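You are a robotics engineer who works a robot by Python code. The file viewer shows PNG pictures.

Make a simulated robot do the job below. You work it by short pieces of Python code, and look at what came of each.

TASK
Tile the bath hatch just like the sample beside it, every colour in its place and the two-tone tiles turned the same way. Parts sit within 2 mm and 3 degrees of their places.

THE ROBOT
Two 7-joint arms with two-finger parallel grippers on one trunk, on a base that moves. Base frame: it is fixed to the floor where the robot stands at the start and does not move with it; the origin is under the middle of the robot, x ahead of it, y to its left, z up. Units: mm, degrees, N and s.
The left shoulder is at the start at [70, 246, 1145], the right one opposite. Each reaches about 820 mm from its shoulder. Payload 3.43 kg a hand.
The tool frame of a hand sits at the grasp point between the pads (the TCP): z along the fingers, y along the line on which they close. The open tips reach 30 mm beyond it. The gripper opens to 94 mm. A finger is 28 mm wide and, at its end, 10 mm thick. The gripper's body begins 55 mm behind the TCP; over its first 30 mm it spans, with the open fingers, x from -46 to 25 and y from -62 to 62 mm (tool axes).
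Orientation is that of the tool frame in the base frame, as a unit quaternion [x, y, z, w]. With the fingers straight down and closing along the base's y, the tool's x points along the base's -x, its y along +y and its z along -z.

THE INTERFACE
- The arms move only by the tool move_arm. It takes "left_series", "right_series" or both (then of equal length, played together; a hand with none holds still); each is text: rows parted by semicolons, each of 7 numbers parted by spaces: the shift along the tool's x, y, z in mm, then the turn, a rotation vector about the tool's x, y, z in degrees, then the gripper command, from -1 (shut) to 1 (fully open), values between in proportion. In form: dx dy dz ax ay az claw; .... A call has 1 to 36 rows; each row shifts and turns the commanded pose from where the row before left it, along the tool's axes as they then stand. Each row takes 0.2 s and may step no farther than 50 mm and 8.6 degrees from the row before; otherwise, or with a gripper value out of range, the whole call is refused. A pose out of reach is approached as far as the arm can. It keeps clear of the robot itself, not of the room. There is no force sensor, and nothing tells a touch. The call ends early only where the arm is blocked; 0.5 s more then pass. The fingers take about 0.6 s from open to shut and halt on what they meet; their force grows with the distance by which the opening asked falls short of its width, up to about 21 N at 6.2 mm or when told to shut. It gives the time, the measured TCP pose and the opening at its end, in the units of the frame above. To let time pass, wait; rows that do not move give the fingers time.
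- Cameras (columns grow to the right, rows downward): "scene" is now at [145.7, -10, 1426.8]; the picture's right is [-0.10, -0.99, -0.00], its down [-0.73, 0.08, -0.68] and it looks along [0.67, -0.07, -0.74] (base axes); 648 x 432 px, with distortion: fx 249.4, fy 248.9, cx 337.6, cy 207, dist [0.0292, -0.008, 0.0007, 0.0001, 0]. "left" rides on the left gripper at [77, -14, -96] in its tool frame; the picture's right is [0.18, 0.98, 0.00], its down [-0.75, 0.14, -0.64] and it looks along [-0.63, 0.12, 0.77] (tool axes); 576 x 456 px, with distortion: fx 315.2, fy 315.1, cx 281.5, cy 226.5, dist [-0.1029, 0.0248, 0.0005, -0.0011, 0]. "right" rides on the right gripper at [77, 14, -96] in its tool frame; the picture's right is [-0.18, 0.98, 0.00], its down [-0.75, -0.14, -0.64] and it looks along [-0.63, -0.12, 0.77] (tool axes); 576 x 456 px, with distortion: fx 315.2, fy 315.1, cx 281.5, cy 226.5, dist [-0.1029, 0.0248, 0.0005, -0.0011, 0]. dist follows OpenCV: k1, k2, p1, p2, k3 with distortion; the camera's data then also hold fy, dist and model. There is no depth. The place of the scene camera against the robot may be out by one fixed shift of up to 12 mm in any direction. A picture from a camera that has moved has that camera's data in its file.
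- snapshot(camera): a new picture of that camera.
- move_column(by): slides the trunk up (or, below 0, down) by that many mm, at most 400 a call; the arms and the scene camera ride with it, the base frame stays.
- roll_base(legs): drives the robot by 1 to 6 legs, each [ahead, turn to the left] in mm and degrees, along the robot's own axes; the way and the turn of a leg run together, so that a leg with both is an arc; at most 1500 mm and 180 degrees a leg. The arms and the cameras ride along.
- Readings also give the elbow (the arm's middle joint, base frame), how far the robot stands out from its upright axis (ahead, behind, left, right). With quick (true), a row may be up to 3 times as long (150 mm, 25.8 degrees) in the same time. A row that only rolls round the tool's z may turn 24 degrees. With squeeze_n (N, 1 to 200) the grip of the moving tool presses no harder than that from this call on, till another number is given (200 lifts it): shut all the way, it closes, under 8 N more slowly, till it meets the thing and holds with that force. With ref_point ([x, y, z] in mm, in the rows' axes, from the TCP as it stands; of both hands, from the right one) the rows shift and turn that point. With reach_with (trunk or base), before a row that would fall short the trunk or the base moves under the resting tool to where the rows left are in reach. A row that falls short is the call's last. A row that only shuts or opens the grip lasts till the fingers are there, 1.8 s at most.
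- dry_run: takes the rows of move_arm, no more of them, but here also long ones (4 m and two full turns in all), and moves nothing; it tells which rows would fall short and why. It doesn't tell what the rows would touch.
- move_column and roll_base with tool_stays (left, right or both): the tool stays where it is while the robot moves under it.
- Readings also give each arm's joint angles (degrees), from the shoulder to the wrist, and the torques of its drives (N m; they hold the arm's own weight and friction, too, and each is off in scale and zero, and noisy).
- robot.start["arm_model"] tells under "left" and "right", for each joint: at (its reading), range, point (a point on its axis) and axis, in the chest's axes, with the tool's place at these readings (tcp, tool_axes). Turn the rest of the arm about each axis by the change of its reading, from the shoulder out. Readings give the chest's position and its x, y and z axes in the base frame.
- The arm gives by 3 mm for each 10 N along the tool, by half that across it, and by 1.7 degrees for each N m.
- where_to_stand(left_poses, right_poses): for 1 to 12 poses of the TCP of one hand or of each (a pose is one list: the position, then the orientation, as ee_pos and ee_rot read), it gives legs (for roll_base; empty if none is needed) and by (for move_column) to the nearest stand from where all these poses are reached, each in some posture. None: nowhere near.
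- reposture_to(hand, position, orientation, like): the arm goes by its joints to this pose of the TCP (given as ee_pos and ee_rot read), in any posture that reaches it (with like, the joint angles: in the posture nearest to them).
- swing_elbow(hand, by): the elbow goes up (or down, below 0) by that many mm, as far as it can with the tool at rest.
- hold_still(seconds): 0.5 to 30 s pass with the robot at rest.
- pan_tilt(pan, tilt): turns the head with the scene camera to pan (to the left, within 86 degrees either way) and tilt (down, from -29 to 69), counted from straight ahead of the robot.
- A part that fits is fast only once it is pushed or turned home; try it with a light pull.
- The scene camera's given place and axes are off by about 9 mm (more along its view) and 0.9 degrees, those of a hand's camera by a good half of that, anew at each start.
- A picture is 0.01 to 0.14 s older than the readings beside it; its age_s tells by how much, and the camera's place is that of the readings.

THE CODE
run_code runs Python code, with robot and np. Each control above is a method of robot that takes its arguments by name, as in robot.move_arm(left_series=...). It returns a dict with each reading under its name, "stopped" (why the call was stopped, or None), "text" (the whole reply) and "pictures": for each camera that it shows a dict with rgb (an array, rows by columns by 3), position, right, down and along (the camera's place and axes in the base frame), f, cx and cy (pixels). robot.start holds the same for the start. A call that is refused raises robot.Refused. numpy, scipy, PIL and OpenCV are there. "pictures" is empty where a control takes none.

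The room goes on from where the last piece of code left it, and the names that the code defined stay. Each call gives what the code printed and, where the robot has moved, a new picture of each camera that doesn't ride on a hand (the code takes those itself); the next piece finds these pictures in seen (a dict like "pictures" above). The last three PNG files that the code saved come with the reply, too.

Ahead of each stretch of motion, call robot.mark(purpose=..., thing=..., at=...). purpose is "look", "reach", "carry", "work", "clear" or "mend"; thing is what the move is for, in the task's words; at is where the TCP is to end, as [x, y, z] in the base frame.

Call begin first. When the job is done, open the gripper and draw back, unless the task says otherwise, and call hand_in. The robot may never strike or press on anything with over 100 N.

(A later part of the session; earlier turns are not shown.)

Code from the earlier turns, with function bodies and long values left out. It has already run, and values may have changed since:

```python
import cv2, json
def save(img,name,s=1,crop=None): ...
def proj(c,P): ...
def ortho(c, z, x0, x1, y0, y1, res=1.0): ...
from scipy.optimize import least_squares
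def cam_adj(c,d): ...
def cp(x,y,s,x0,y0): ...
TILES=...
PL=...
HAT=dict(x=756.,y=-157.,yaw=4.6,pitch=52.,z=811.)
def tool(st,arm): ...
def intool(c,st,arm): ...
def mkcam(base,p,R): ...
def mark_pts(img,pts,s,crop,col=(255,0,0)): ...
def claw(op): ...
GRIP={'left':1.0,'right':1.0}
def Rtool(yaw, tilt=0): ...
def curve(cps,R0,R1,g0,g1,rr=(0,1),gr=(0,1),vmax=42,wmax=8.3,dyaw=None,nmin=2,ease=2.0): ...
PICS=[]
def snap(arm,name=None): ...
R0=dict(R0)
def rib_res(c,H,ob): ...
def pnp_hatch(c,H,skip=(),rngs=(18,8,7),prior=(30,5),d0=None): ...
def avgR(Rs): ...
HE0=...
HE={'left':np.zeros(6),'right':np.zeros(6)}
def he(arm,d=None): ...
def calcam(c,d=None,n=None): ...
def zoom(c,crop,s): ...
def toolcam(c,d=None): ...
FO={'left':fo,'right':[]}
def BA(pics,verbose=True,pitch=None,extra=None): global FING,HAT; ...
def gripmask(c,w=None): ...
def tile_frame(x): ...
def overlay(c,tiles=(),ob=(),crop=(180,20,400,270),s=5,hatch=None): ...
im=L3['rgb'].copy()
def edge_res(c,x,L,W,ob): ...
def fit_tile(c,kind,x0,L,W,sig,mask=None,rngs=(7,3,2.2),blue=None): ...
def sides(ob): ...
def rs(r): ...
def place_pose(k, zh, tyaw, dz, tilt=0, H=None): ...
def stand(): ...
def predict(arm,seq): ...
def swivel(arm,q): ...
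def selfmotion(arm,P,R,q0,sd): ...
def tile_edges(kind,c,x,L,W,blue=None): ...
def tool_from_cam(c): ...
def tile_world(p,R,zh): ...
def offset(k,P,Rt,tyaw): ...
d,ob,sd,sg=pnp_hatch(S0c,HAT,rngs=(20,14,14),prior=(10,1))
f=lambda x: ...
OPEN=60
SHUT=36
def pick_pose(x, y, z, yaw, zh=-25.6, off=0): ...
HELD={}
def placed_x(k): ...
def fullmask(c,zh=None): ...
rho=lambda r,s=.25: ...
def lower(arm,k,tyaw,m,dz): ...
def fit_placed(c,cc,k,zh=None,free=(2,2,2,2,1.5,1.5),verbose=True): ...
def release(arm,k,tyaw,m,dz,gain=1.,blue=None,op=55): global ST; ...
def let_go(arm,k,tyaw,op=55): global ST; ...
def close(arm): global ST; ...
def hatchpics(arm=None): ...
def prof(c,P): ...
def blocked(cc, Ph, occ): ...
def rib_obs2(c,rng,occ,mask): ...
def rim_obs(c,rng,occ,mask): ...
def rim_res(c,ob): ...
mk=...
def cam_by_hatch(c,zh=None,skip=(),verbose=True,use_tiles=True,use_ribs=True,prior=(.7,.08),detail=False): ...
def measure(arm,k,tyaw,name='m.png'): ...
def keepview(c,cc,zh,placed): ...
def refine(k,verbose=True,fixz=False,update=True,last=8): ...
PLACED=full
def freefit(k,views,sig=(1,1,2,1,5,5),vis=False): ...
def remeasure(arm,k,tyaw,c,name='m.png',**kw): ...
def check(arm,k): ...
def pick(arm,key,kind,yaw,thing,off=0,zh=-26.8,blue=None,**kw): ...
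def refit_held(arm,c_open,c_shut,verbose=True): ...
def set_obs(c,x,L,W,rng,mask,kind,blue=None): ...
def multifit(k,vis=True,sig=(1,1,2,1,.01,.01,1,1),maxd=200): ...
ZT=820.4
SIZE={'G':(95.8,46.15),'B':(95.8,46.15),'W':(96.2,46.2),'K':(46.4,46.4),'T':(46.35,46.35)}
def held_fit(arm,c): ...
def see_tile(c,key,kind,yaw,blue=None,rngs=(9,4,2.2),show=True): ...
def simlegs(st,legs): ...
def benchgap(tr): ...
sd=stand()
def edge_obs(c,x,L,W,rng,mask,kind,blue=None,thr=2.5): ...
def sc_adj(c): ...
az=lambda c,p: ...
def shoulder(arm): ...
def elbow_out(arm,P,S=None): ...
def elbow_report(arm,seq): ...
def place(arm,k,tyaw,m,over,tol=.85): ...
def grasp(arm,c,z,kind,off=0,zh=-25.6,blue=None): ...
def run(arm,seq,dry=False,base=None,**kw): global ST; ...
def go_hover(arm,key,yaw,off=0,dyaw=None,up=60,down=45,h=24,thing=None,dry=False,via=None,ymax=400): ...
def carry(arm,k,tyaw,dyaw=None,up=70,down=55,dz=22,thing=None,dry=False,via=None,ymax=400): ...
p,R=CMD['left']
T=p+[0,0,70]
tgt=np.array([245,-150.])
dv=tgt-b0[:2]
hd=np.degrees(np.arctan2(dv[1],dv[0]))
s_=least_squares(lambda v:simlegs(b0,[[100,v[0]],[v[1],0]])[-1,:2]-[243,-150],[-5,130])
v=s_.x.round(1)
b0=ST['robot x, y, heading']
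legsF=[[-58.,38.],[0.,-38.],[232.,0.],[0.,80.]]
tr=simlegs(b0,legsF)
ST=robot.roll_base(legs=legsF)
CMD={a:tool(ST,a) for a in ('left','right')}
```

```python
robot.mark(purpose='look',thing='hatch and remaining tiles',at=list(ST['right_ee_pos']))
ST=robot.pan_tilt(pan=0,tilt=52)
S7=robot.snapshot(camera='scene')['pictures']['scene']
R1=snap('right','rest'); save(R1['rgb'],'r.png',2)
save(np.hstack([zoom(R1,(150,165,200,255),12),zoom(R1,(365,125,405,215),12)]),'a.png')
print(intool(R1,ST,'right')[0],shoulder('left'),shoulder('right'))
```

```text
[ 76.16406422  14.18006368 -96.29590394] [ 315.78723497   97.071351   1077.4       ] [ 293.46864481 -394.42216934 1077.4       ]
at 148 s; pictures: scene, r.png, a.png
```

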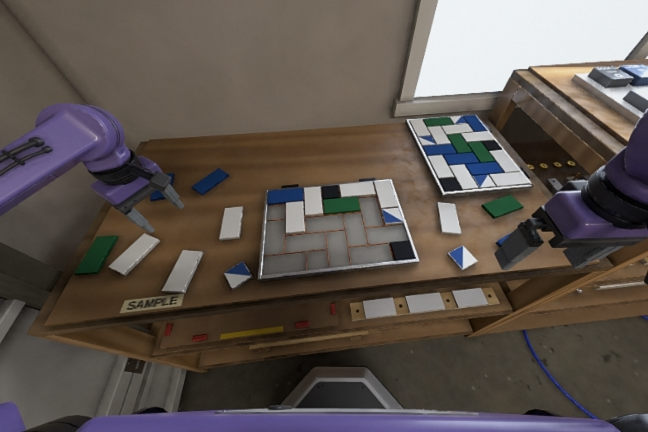

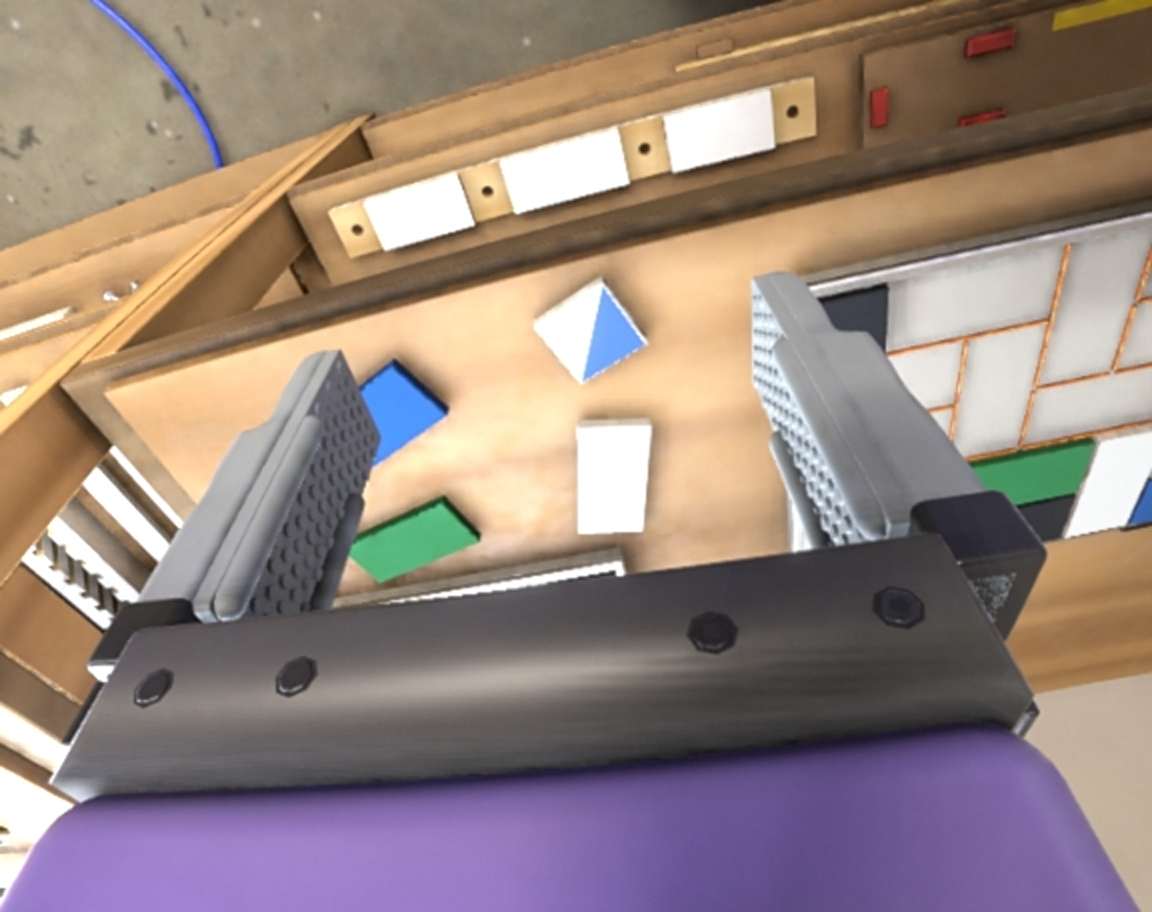

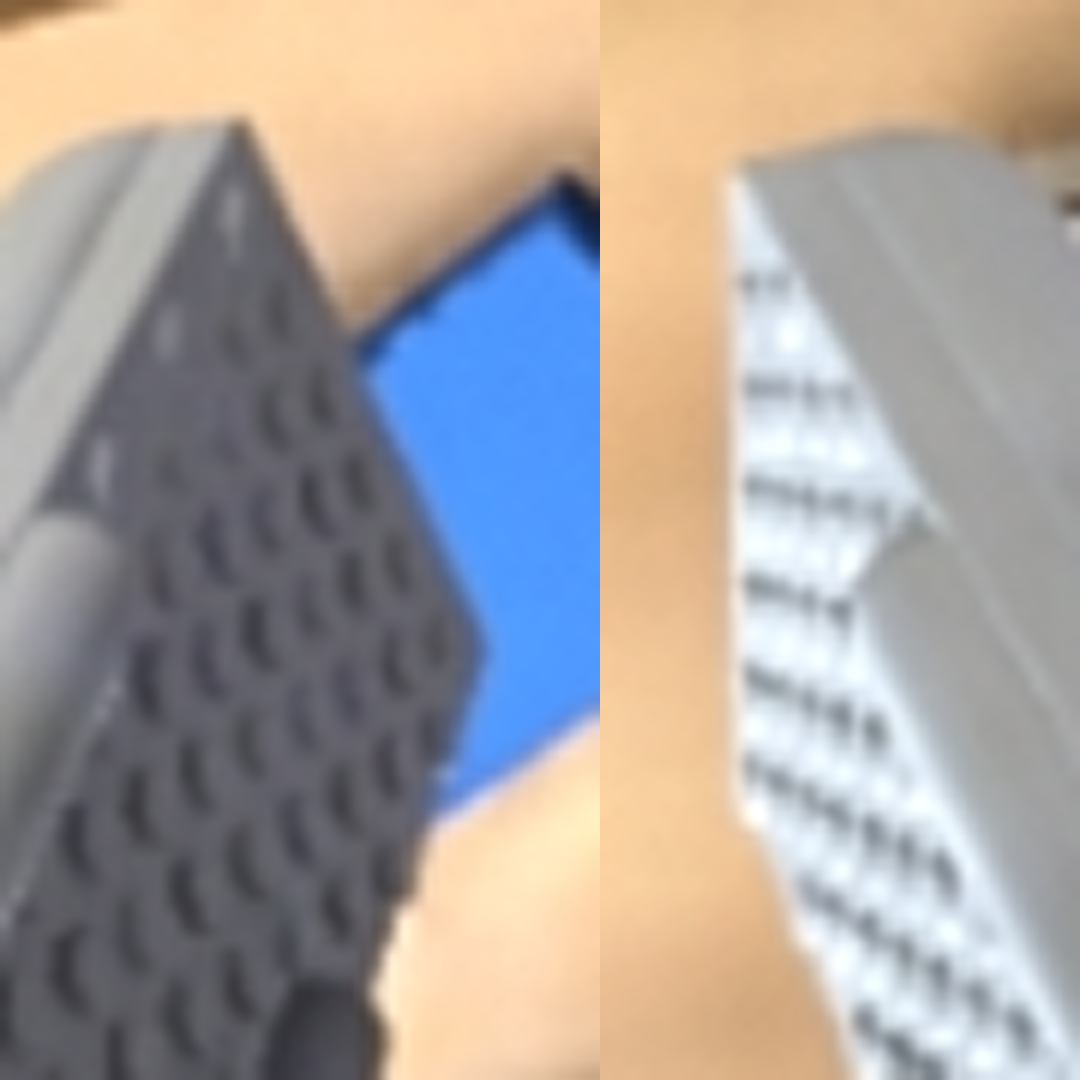

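```python
FO['right']=[(94.3,-1,1,cp(243,115,12,150,165)),(94.3,-1,-1,cp(492,650,12,150,165)),(94.3,1,1,cp(128,168,12,365,125)),(94.3,1,-1,cp(132,790,12,365,125))]
HE0['right']=(HE0['right'][0],avgR([intool(c,c['st'],'right')[1] for c in (R0,R1)]))
def calib_right(pics):
    def f(x):
        ct=mkcam(R0,*he('right',x[:6])); o=[x[:3]/6,x[3:6]/.35]
        for w,s_,e,uv in FO['right']: o.append((proj(ct,[e*FING[0],s_*(w/2+FING[1]),30])[0]-uv)/.4)
        for i,c in enumerate(pics):
            n=x[6+6*i:12+6*i]; o+=[n[:3]/.6,n[3:]/.08,rho(rib_res(calcam(c,x[:6],n),HAT,c['ob']))*.8]
        return np.concatenate(o)
    s_=least_squares(f,np.r_[HE['right'],np.zeros(6*len(pics))]); HE['right']=s_.x[:6].copy()
    print('HE right',s_.x[:6].round(2),'+-',np.sqrt(np.diag(np.linalg.inv(s_.jac.T@s_.jac)))[:6].round(2),'tips res',(s_.fun[6:6+2*len(FO['right'])]*.4).round(1))
    for i,c in enumerate(pics): print('  ',c.get('name'),s_.x[6+6*i:12+6*i].round(2))
calib_right([])
for c_,occ in ((R0,set()),(R1,set(PLACED))):
    cc=calcam(c_); cc['arm']='right'; ob=rib_obs2(cc,12,occ,gripmask(c_)); c_['ob']=ob; print(len(ob),rib_res(cc,HAT,ob).round(1))
calib_right([R0,R1])
for c_,occ in ((R0,set()),(R1,set(PLACED))):
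    cc=calcam(c_); ob=rib_obs2(cc,8,occ,gripmask(c_)); c_['ob']=ob; print(len(ob),rs(rib_res(cc,HAT,ob)))
calib_right([R0,R1])
d,ob,sd,sg=pnp_hatch(sc_adj(S7),HAT,skip=set(PLACED),rngs=(20,14,14),prior=(10,1)); S7b=cam_adj(sc_adj(S7),d); print(d.round(2),len(ob),sd)
im=ortho(S7b,ZT,500,1150,-750,500,.8)
for k in ('G1','W4','W5','W3','T1','B1','B2','W8','T3','G3','B3'):
    x,y,a=TILES[k]; cv2.drawMarker(im,(int((500-y)/.8),int((1150-x)/.8)),(255,0,0),cv2.MARKER_CROSS,14,2)
save(im,'o.png')
im=R1['rgb'].copy(); mk=gripmask(R1); im[mk>0]=im[mk>0]*.5+[100,0,0]; save(im,'b.png')
```

```text
HE right [-0. -0. -0.  0. -0. -0.] +- [0.7  0.89 0.51 0.31 0.31 0.12] tips res [ 5.4 -2.2  5.2 -1.2 11.2 -2.1  9.9 -1.3]
4 [4.2 4.1 4.  4. ]
37 [-1.  -1.  -0.8 -1.  -1.1 -1.2 -1.  -1.1 -1.1 -1.2 -1.2 -1.2 -1.1 -1.2 -1.1  5.6  5.9 -0.9 -0.9 -0.9 -0.8 -0.9  6.2  6.3  6.3  6.   6.3  6.3  6.4  6.5  6.8
  6.9  7.   7.1  7.2  7.4 -0.9]
HE right [-0. -0. -0.  0. -0. -0.] +- [0.42 0.4  0.36 0.18 0.13 0.09] tips res [ 5.4 -2.2  5.2 -1.2 11.2 -2.1  9.9 -1.3]
   None [0. 0. 0. 0. 0. 0.]
   rest [0. 0. 0. 0. 0. 0.]
Traceback (most recent call last):
  File "code76", line 19, in <module>
    cc=calcam(c_); ob=rib_obs2(cc,8,occ,gripmask(c_)); c_['ob']=ob; print(len(ob),rs(rib_res(cc,HAT,ob)))
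                                                                                     ~~~~~~~^^^^^^^^^^^
  File "code15", line 38, in rib_res
    p=np.array([o[0] for o in ob]); n=np.array([o[1] for o in ob]); uv=np.array([o[2] for o in ob]); d=np.c_[n[:,1],-n[:,0]]
                                                                                                             ~^^^^^
IndexError: too many indices for array: array is 1-dimensional, but 2 were indexed
at 148 s; pictures: none, as the robot has not moved
```

```python
def calib_right(pics):
    x00=np.r_[HE['right'],np.zeros(6*len(pics))]
    def f(dx):
        x=x00+dx
        ct=mkcam(R0,*he('right',x[:6])); o=[x[:3]/6,x[3:6]/.35]
        for w,s_,e,uv in FO['right']: o.append((proj(ct,[e*FING[0],s_*(w/2+FING[1]),30])[0]-uv)/.4)
        for i,c in enumerate(pics):
            n=x[6+6*i:12+6*i]; o+=[n[:3]/.6,n[3:]/.08,rho(rib_res(calcam(c,x[:6],n),HAT,c['ob']))*.8]
        return np.concatenate(o)
    s_=least_squares(f,np.zeros(len(x00))); x=x00+s_.x; HE['right']=x[:6].copy()
    print('HE right',x[:6].round(2),'+-',np.sqrt(np.diag(np.linalg.inv(s_.jac.T@s_.jac)))[:6].round(2),'tips res',(s_.fun[6:6+2*len(FO['right'])]*.4).round(1))
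    for i,c in enumerate(pics): print('  ',c.get('name'),x[6+6*i:12+6*i].round(2))
calib_right([])
for rng in (14,8):
    ps=[]
    for c_,occ in ((R0,set()),(R1,set(PLACED))):
        cc=calcam(c_); cc['arm']='right'; ob=rib_obs2(cc,rng,occ,gripmask(c_)); c_['ob']=ob
        if ob: ps.append(c_); print(len(ob),rs(rib_res(cc,HAT,ob)))
    calib_right(ps)
d,ob,sd,sg=pnp_hatch(sc_adj(S7),HAT,skip=set(PLACED),rngs=(20,14,14),prior=(10,1)); S7b=cam_adj(sc_adj(S7),d); print(d.round(2),len(ob),sd)
im=ortho(S7b,ZT,500,1150,-750,500,.8)
for k in ('G1','W4','W5','W3','T1','B1','B2','W8','T3','G3','B3'):
    x,y,a=TILES[k]; cv2.drawMarker(im,(int((500-y)/.8),int((1150-x)/.8)),(255,0,0),cv2.MARKER_CROSS,14,2)
save(im,'o.png')
im=R1['rgb'].copy(); mk=gripmask(R1); im[mk>0]=im[mk>0]*.5+[100,0,0]; save(im,'b.png')
cc=calcam(R1)
for key,kind,yaw,blue in (('T3','T',31.6,(1,1)),('W8','W',-10.4,None)):
    z,ob,r_=fit_tile(cc,kind,[*TILES[key][:2],ZT,yaw,0,0],*SIZE[kind],[30,30,.01,10,.01,.01,2,2],mk,(8,4,3),blue); print(key,z.round(2),rs(r_),sides(ob))
```

```text
HE right [ 1.36  4.19 -2.61  0.14 -0.05  0.17] +- [0.72 0.9  0.54 0.31 0.31 0.12] tips res [-0.   0.1 -0.1 -0.1  0.   0.3  0.1 -0.2]
3 2.88
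55 0.53
HE right [ 1.14  3.28 -2.92  0.31  0.26  0.17] +- [0.32 0.3  0.32 0.12 0.09 0.08] tips res [-0.  -0.1 -0.3 -0.1  0.1  0.3 -0.  -0.2]
   None [-0.03  0.45 -0.03  0.04  0.01  0.05]
   rest [ 0.73  0.45  0.12 -0.02 -0.   -0.01]
5 1.01
60 0.49
HE right [ 1.18  3.27 -2.91  0.3   0.27  0.17] +- [0.3  0.29 0.31 0.12 0.08 0.08] tips res [-0.  -0.1 -0.3 -0.1  0.1  0.3 -0.  -0.2]
   None [-0.03  0.49  0.04  0.04 -0.    0.05]
   rest [ 0.72  0.47  0.06 -0.03  0.   -0.02]
[-5.55  2.27 -5.37  0.62  0.18 -0.04] 47 0.09245924277535872
T3 [ 623.85 -447.45  820.4    24.88   -0.     -0.     50.01   46.94] 0.23 [8, 8, 9, 9]
W8 [ 739.16 -450.87  820.4    -9.45   -0.     -0.     97.83   47.19] 0.18 [9, 9, 19, 19]
at 148 s; pictures: o.png, b.png
```

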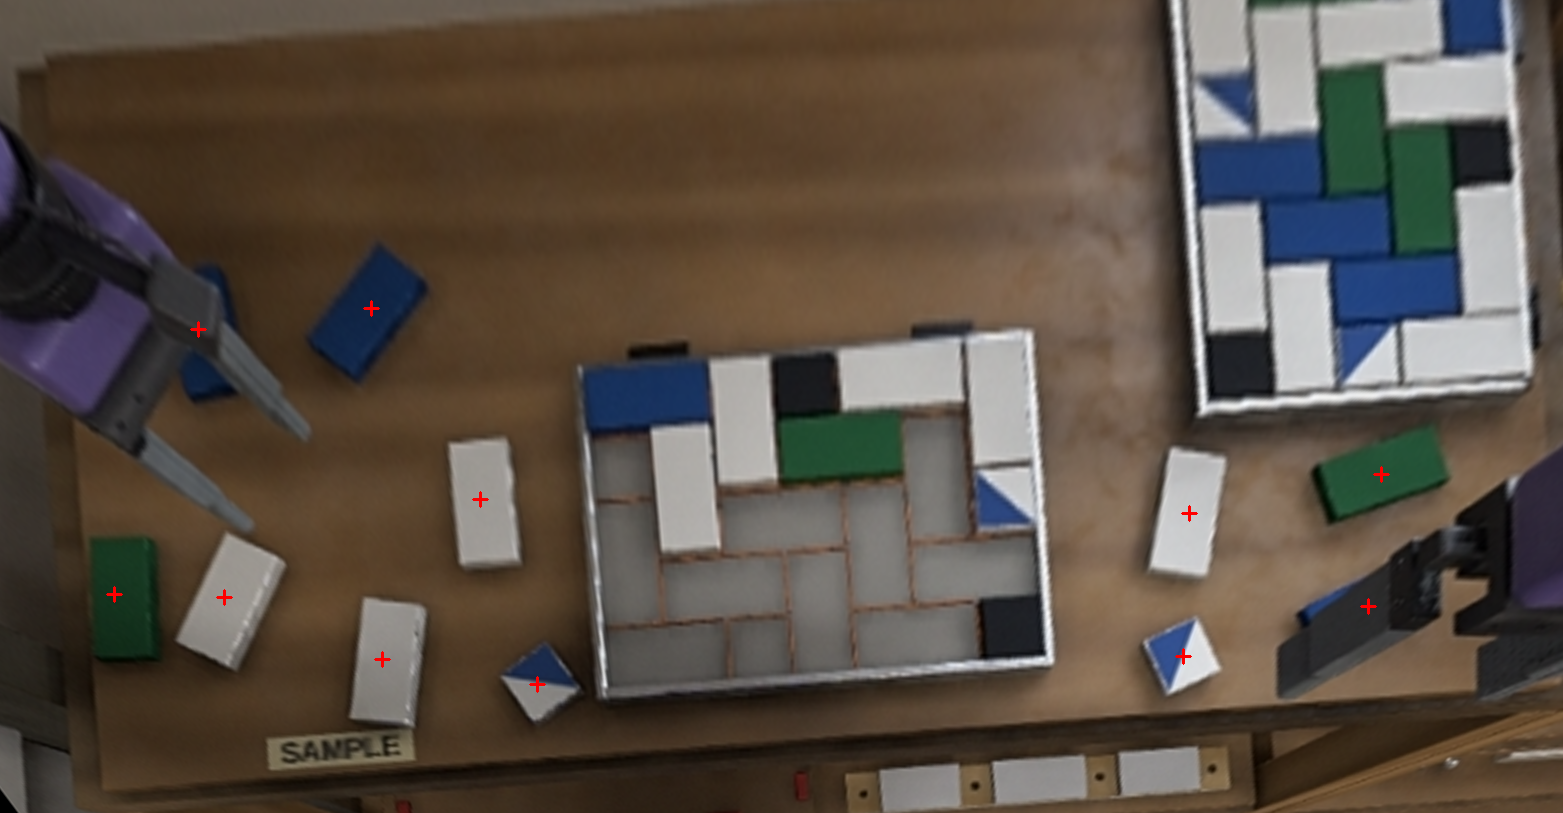

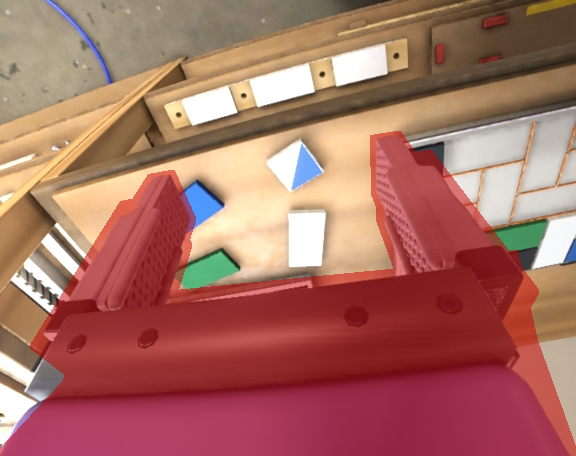

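```python
TILES['T3']=(623.8,-447.4,24.9); TILES['W8']=(739.2,-450.9,-9.5)
CMD={a:tool(ST,a) for a in ('left','right')}
x,y,_=TILES['B3']; G=pick_pose(x,y,ZT,-62.4); T=G+[0,0,25]; p,R=CMD['right']
seq=curve([p,(p+T)/2+[0,0,10],T+[0,0,60],T],R,Rtool(-62.4),1,claw(64),rr=(0,.92))
t=run('right',seq,dry=True); print(t)
if 'every row is in reach' in t:
    robot.mark(purpose='reach',thing='blue tile right of the hatch',at=G.round(1).tolist())
    r=run('right',seq); print(r['right_elbow'])
    c=snap('right','hover B3'); z,ob,r_=see_tile(c,'B3','B',-62.4)
    ct=toolcam(c); w=ST['right_opening']
    pts=proj(ct,[[e*FING[0],s_*(w/2+FING[1]),30] for e in (1,-1) for s_ in (1,-1)])
    save(mark_pts(c['rgb'],pts,6,(170,120,380,240)),'a.png')
```

```text
every row is in reach
right 11 rows; at [ 665.1 -594.4  872.4] err [0.7 0.5 1.4] [-0.1  0.1  0.1] open 63.9  q [121, 82, 54, 106, -56, -101, 114] t 150.9
[340.7, -680.5, 1093.6]
 tile [ 663.93 -595.48  821.1   -62.78   -0.     -0.     95.86   46.27] 0.26 [9, 18, 19, 19] z by size 822.02
at 151 s; pictures: scene, hover.png, a.png
```

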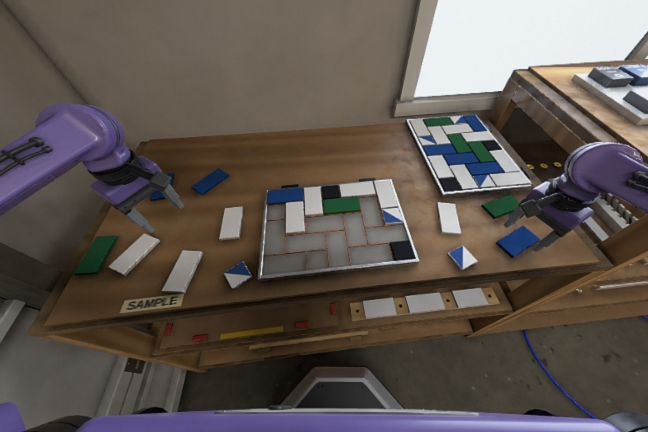

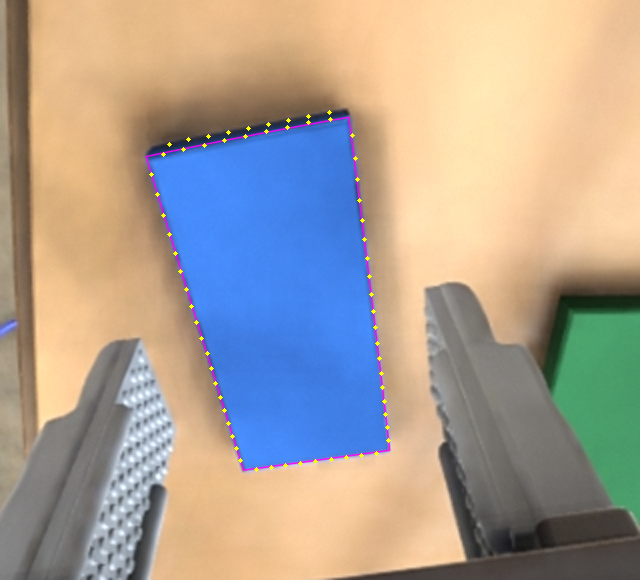

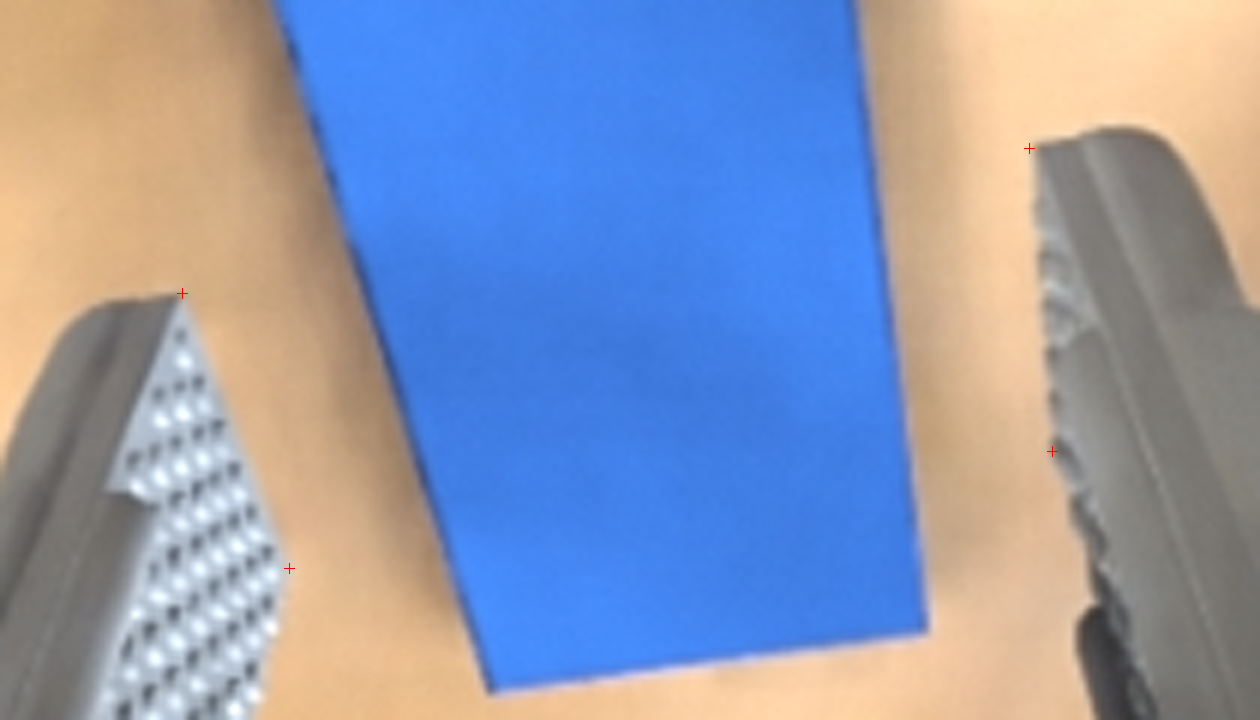

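```python
FO['right']+= [(63.9,-1,1,cp(182,294,6,170,120)),(63.9,-1,-1,cp(287,567,6,170,120)),(63.9,1,1,cp(1033,147,6,170,120))]
calib_right([R0,R1])
z,ob,r_=see_tile(c,'B3','B',-62.4,show=False); z[2]+=.3
def overlay_crop(arm): return (190,40,400,280) if arm=='left' else (170,20,390,270)
def close(arm):
    global ST
    h=HELD[arm]; c1=PICS[-1]
    ST=robot.move_arm(**{arm+'_series':'0 0 0 0 0 0 %.3f'%claw(SHUT)}); GRIP[arm]=claw(SHUT)
    c2=snap(arm,'shut'); z2,ob,r_,ch=refit_held(arm,c1,c2); print(' opening',ST[arm+'_opening'])
    save(overlay(ch,[z2],ob,overlay_crop(arm),3),'grip.png')
    return 44<ST[arm+'_opening']<48
ok=grasp('right',c,z,'B',zh=-26.4); print(ok)
if ok: m=carry('right','c5r12',0,dz=24,thing='blue tile to its place in the hatch')
```

```text
HE right [ 1.12  3.14 -2.75  0.29  0.29  0.17] +- [0.28 0.26 0.28 0.11 0.08 0.07] tips res [-0.1 -0.2 -0.3 -0.1  0.3  0.2  0.1 -0.2 -0.  -0.2  0.4  0.2 -0.5  0.1]
   None [-0.03  0.43  0.04  0.04 -0.    0.05]
   rest [ 0.71  0.48  0.07 -0.03  0.01 -0.02]
 tile [ 663.93 -595.56  821.06  -62.77   -0.     -0.     95.86   46.26] 0.24 [9, 18, 19, 19] z by size 821.88
right 4 rows; at [ 664.6 -594.4  847.2] err [ 0.7  1.2 -0.6] [-0.2  0.1 -0. ] open 60.1  q [119, 82, 52, 106, -60, -97, 112] t 152.5
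 open [  0.29  -0.43 -26.47  -0.06  -0.06  -0.03  95.8   46.15] 0.15 [9, 18, 19, 19]
 depth open -26.44 by bench -26.84 -> held [ -0.01   0.26 -26.34   0.23   0.    -0.    95.8   46.17] 0.13 [8, 18, 6, 9]
 opening 46.1
True
 worst elbow [ 559. -514. 1072.] wrist distance 412..494
right 12 rows; at [ 763.3 -246.5  875.6] err [-1.5  1.9  0.1] [ 0.1  0.1 -0. ] open 46.1  q [103, 25, 72, 87, -50, -93, 80] t 156.2
 in hand moved [-0.29 -0.11  0.    0.01] 0.22 [8, 18, 6, 7] 
 hatch fit [ 1.58 -0.65 -0.87 -0.05 -0.01  0.15] ribs 41/0.19 rim 15/0.21 tiles 49/0.29
 OFFSET [ 0.    1.34 23.91 -0.14] lean [0.01 0.18] tips 20.25
at 156 s; pictures: scene, grip.png, m.png
```

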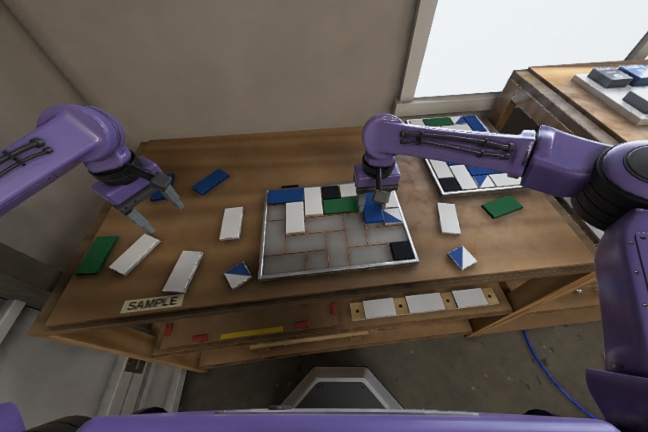

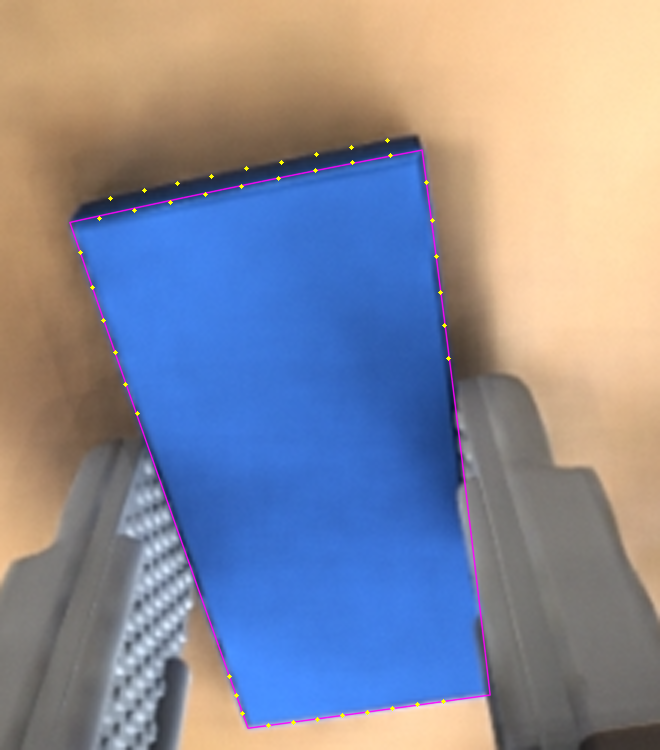

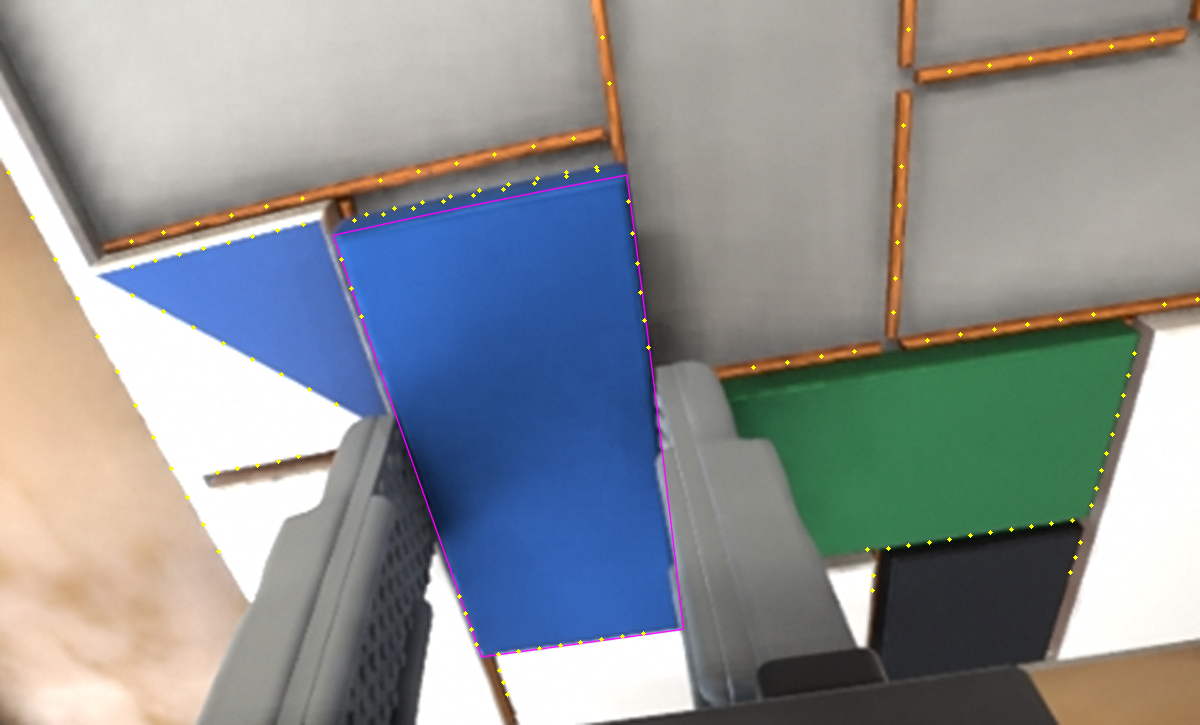

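```python
RP=[R0,R1,m['c']]; calib_right(RP)
refit_held('right',PICS[-3],PICS[-2]); m=remeasure('right','c5r12',0,m['c'])
m=place('right','c5r12',0,m,'tile')
```

```text
HE right [ 1.07  3.22 -2.55  0.26  0.25  0.22] +- [0.28 0.26 0.26 0.11 0.08 0.06] tips res [-0.2 -0.1 -0.3 -0.1  0.4  0.1  0.3 -0.3 -0.1 -0.1  0.3  0.2 -0.5 -0. ]
   None [-0.04  0.62  0.05  0.06 -0.    0.07]
   rest [ 0.52  0.65  0.06 -0.02  0.02  0.01]
   over c5r12 [ 1.51 -0.7  -0.39 -0.01 -0.03 -0.09]
 depth open -26.56 by bench -26.84 -> held [  0.08   0.25 -26.45   0.17   0.    -0.    95.8   46.16] 0.13 [8, 18, 6, 9]
 in hand moved [-0.29 -0.12  0.    0.01] 0.24 [8, 18, 6, 7] 
 hatch fit [ 1.47 -0.68 -0.7  -0.05  0.01  0.1 ] ribs 41/0.18 rim 15/0.25 tiles 49/0.29
 OFFSET [-0.03  1.35 23.97 -0.15] lean [0.   0.17] tips 20.42
right 4 rows; at [ 764.2 -249.1  864.7] err [-0.5 -0.7  0.6] [-0.   0.1 -0.1] open 46.1  q [102, 25, 71, 87, -51, -92, 80] t 157.5
 in hand moved [-0.32  0.03  0.   -0.04] 0.27 [8, 18, 5, 10] 
 hatch fit [ 1.4   0.39 -0.61 -0.01  0.03  0.05] ribs 31/0.14 rim 15/0.27 tiles 46/0.17
 OFFSET [ 1.27 -0.75 12.37 -0.19] lean [-0.06  0.12] tips 8.81
right 2 rows; at [ 764.1 -248.   864.7] err [-0.6  0.4  0.7] [-0.3  0.1  0.2] open 46.1  q [101, 25, 72, 87, -51, -93, 80] t 158.7
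 in hand moved [-1.07 -0.1   0.01 -0.1 ] 0.27 [8, 9, 6, 9] SLIP?
 hatch fit [ 0.9   0.03 -1.1   0.01  0.01  0.06] ribs 33/0.21 rim 15/0.38 tiles 49/0.21
 OFFSET [-0.51  0.47 12.19  0.22] lean [-0.1  -0.21] tips 8.64
 hatch fit [ 0.94  0.05 -0.98  0.01 -0.03  0.03] ribs 38/0.25 rim 14/0.31 tiles 45/0.32
 tips 8.76 opening 54.8
 placed c5r12 [-2.67  0.49  8.82  0.44] tilt [-1.41  0.59] 0.22 [9, 9, 9, 19]
 refined c5r12 [-0.08  0.15  7.35 -0.03] views 1 res 0.25
at 159 s; pictures: scene, m.png, m2.png, rel.png
```

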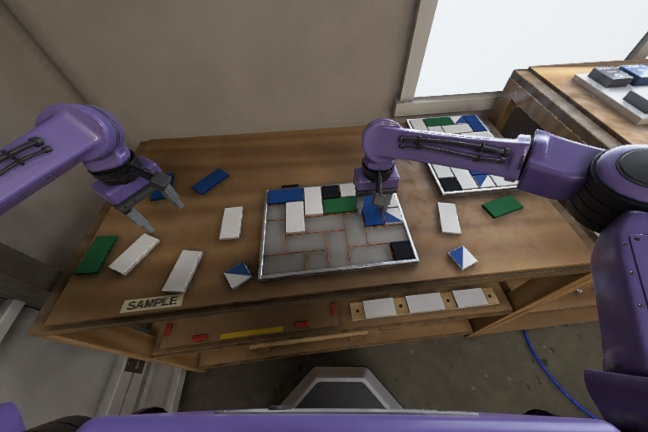

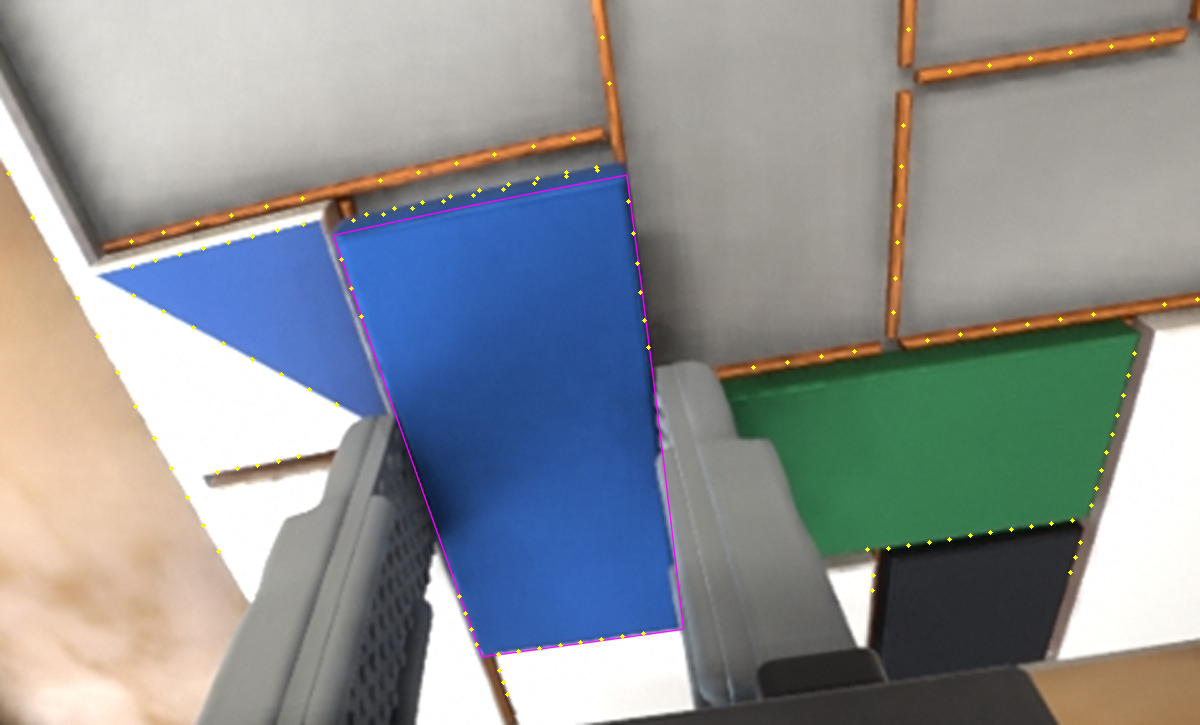

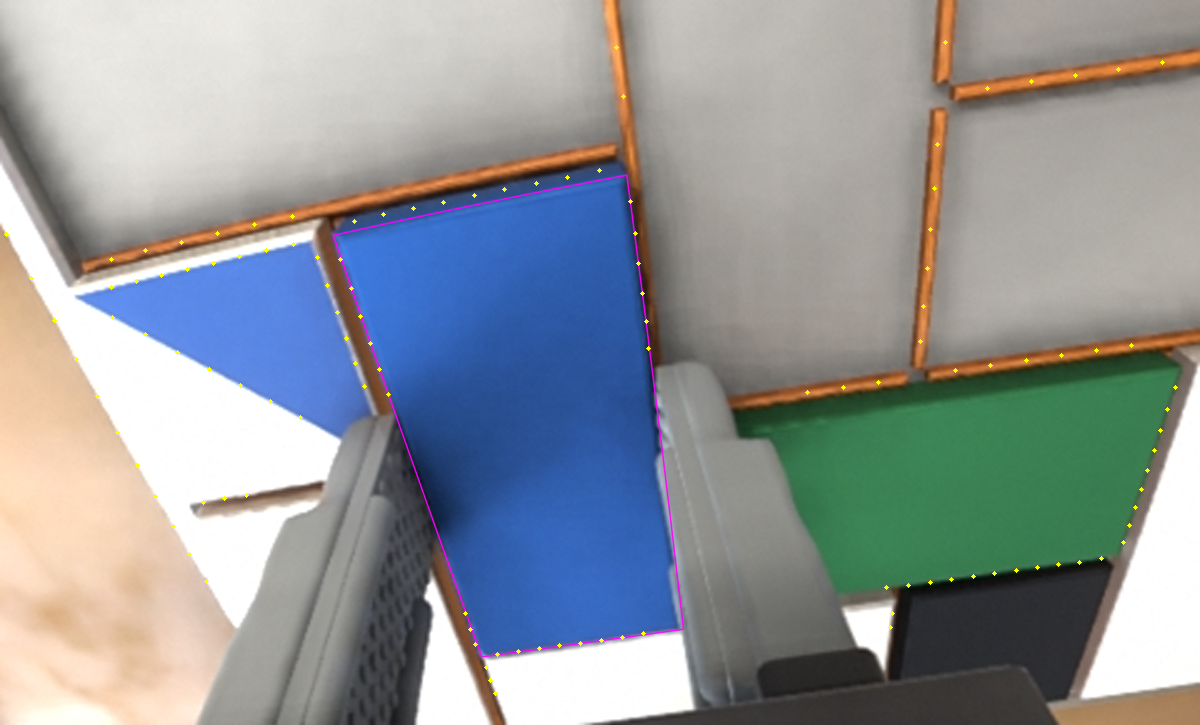

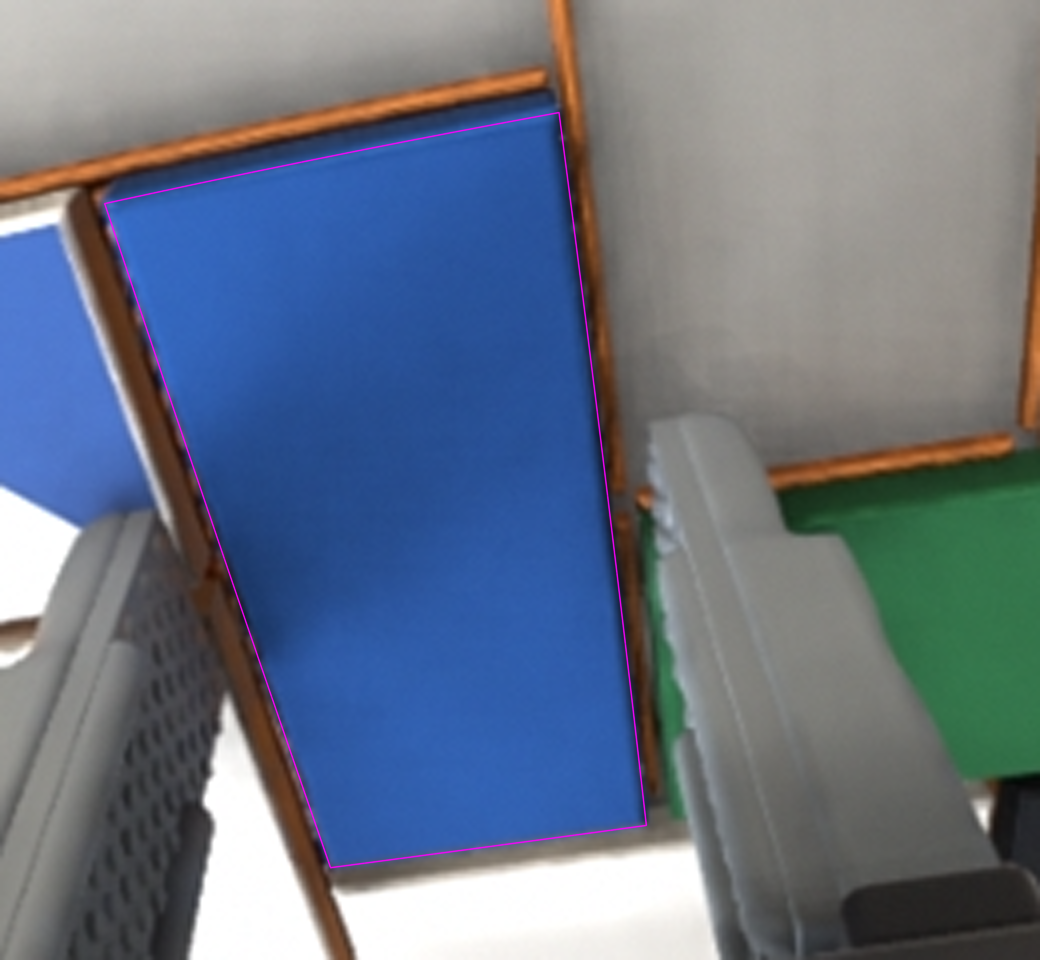

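```python
import inspect
print(PLACED)
print(TILES)
print(PL)
p=robot.snapshot(camera='scene')
from PIL import Image
im=p['pictures']['scene']['rgb']
Image.fromarray(im).resize((1296,864),Image.LANCZOS).save('scene.png')
```

```text
{'r1c34': {'kind': 'G', 'tyaw': -90, 'blue': None, 'e': array([-0.12,  0.37,  7.35, -0.31])}, 'r0c3': {'kind': 'K', 'tyaw': 0, 'blue': None, 'e': array([-0.46, -0.  ,  7.35,  0.02])}, 'r2c6': {'kind': 'T', 'tyaw': 0, 'blue': (-1, 1), 'e': array([-0.26, -0.34,  7.35, -0.01])}, 'c6r01': {'kind': 'W', 'tyaw': 0, 'blue': None, 'e': array([-0.24, -0.72,  7.35, -0.07])}, 'r0c45': {'kind': 'W', 'tyaw': -90, 'blue': None, 'e': array([ 0.18, -0.6 ,  7.35, -0.02])}, 'r4c6': {'kind': 'K', 'tyaw': -90, 'blue': None, 'e': array([-0.  ,  0.42,  7.35,  0.01])}, 'r0c01': {'kind': 'B', 'tyaw': -90, 'blue': None, 'e': array([-0.25, -0.31,  7.35,  0.04])}, 'c1r12': {'kind': 'W', 'tyaw': 0, 'blue': None, 'e': array([ 0.42, -0.44,  7.35,  0.3 ])}, 'c2r01': {'kind': 'W', 'tyaw': 0, 'blue': None, 'e': array([ 0.1 , -0.1 ,  7.35, -0.15])}, 'c5r12': {'kind': 'B', 'tyaw': 0, 'blue': None, 'e': array([-0.08,  0.15,  7.35, -0.03])}}
{'W1': (np.float64(1048.9150422160935), np.float64(402.78312013836535), -38.4), 'B1': (np.float64(886.0744368821495), np.float64(340.97714942825297), 10.6), 'B2': (np.float64(903.2894708549798), np.float64(203.12631187576739), -37.4), 'W2': (np.float64(885.1996374138627), np.float64(105.74953185275191), 8.6), 'W3': (np.float64(750.3674062471441), np.float64(115.84607557854602), 4.6), 'G1': (np.float64(674.5596356471602), np.float64(408.25762692949115), -0.4), 'W4': (np.float64(672.3049299228476), np.float64(320.6412985345838), -27.4), 'W5': (np.float64(622.68716861348), np.float64(193.7899978854049), -7.4), 'T1': (np.float64(602.6223326419383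), np.float64(69.9180365576336), 34.6), 'T2': (1040.3, 1.3, -10.45), 'K1': (np.float64(1110.9998168637721), np.float64(-71.7531502238654), -7.4), 'G2': (np.float64(1004.5372507028588), np.float64(-98.06121803631433), -33.4), 'K2': (np.float64(1054.2961871101506), np.float64(-210.2223077573967), 21.6), 'W6': (np.float64(1080.3246455491808), np.float64(-343.89266310320767), -57.4), 'W7': (np.float64(949.298240154252), np.float64(-380.8568871308936), 52.6), 'W8': (739.2, -450.9, -9.5), 'T3': (623.8, -447.4, 24.9), 'G3': (np.float64(770.4994801761782), np.float64(-605.0268380864779), -70.4), 'B3': (np.float64(664.4096389804827), np.float64(-594.899430288364), -62.4), 'B4': (np.float64(1085.4362128850037), np.float64(176.22275224753838), 76.6)}
{'r0c01': (0, 0.5, 'H', 'B'), 'c2r01': (0.5, 2, 'V', 'W'), 'r0c3': (0, 3, 'S', 'K'), 'r0c45': (0, 4.5, 'H', 'W'), 'c6r01': (0.5, 6, 'V', 'W'), 'r1c0': (1, 0, 'S', 'T'), 'c1r12': (1.5, 1, 'V', 'W'), 'r1c34': (1, 3.5, 'H', 'G'), 'c5r12': (1.5, 5, 'V', 'B'), 'c0r23': (2.5, 0, 'V', 'G'), 'r2c23': (2, 2.5, 'H', 'G'), 'c4r23': (2.5, 4, 'V', 'B'), 'r2c6': (2, 6, 'S', 'T'), 'r3c12': (3, 1.5, 'H', 'W'), 'c3r34': (3.5, 3, 'V', 'B'), 'r3c56': (3, 5.5, 'H', 'W'), 'r4c01': (4, 0.5, 'H', 'W'), 'r4c2': (4, 2, 'S', 'T'), 'r4c45': (4, 4.5, 'H', 'W'), 'r4c6': (4, 6, 'S', 'K')}
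at 159 s; pictures: scene.png
```

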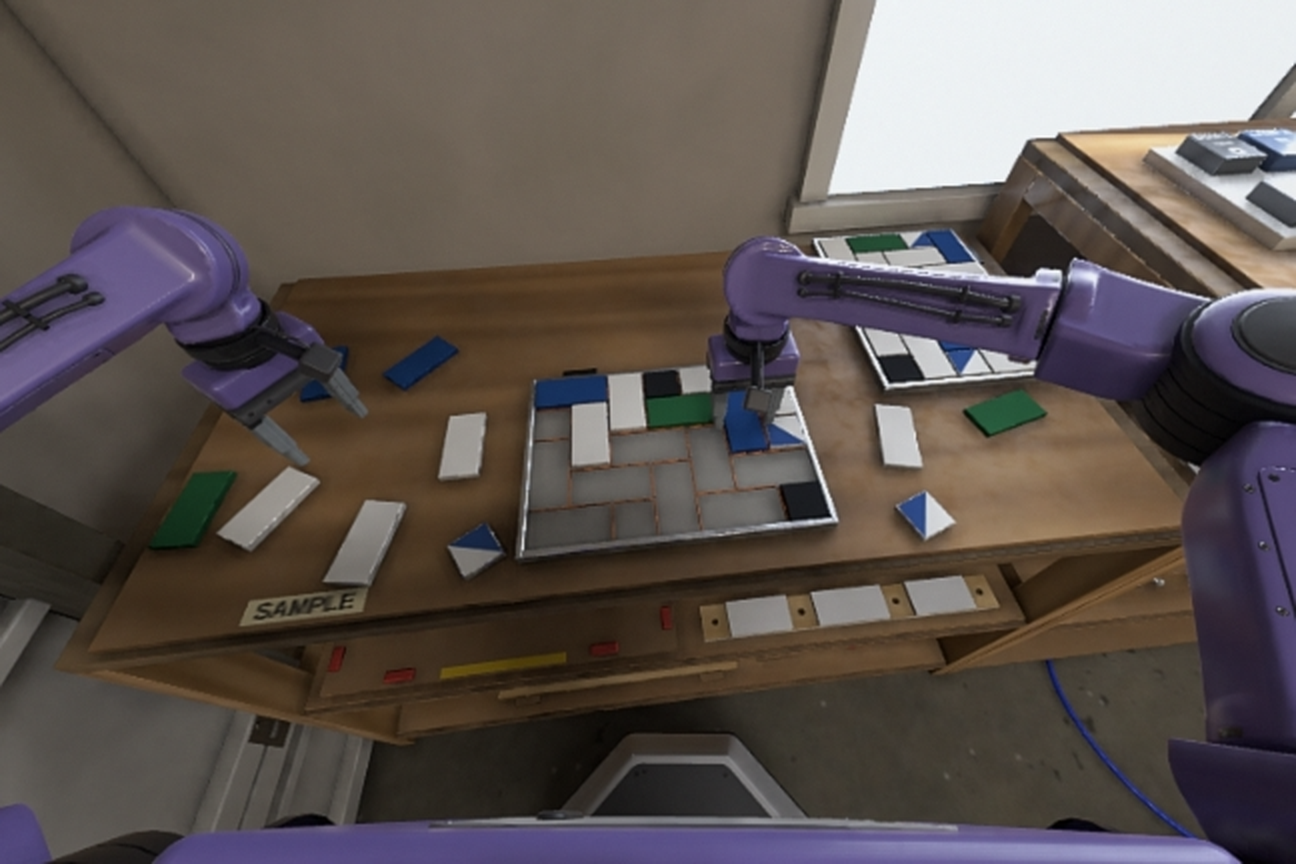

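```python
print(CMD, GRIP, OPEN, SHUT)
go_hover('right','W8',-9.5,dry=True)
```

```text
{'left': (array([710.3, 224.5, 933.8]), array([[-0.5291248 , -0.84854381,  0.00058652],
       [-0.84851979,  0.5291148 ,  0.00719037],
       [-0.00641168,  0.00330693, -0.99997398]])), 'right': (array([ 763.10558127, -248.22830027,  864.2817427 ]), array([[-0.99741455, -0.07186203, -0.00025718],
       [-0.07186026,  0.99740546, -0.00429642],
       [ 0.00056526, -0.00426683, -0.99999074]]))} {'left': np.float64(0.3588110403397027), 'right': 0.16772823779193202} 60 36
 worst elbow [ 558. -515. 1072.] wrist distance 449..491
8 every row is in reach
at 159 s; pictures: scene
```

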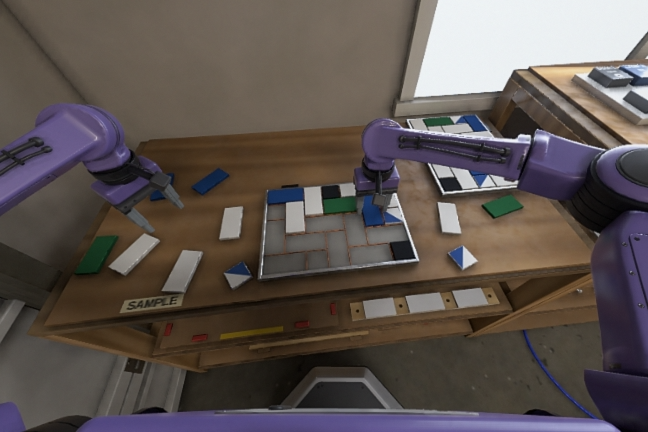

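```python
ok=pick('right','W8','W',-9.5,'white tile',zh=-26.4); print(ok)
```

```text
worst elbow [ 558. -515. 1072.] wrist distance 449..491
right 8 rows; at [ 740.1 -452.1  868.4] err [ 0.9 -1.2 -1.6] [-0.   0.   0.3] open 62.9  q [108, 56, 65, 100, -54, -94, 75] t 161.4
 tile [ 739.26 -451.2   820.81   -9.41   -0.     -0.     96.23   46.28] 0.22 [9, 9, 19, 19] z by size 821.23
right 4 rows; at [ 739.7 -450.1  848.4] err [0.4 1.1 1.2] [ 0.1 -0.  -0.5] open 59.9  q [104, 56, 66, 99, -57, -92, 75] t 162.6
 open [ -0.06   0.27 -26.6    0.44  -0.18  -0.05  96.2   46.2 ] 0.17 [9, 9, 19, 19]
 depth open -26.49 by bench -27.33 -> held [  0.26  -0.05 -26.04   0.39  -0.01  -0.    96.22  46.19] 0.21 [8, 9, 6, 9]
 opening 45.9
True
at 163 s; pictures: scene, hover.png, grip.png
```

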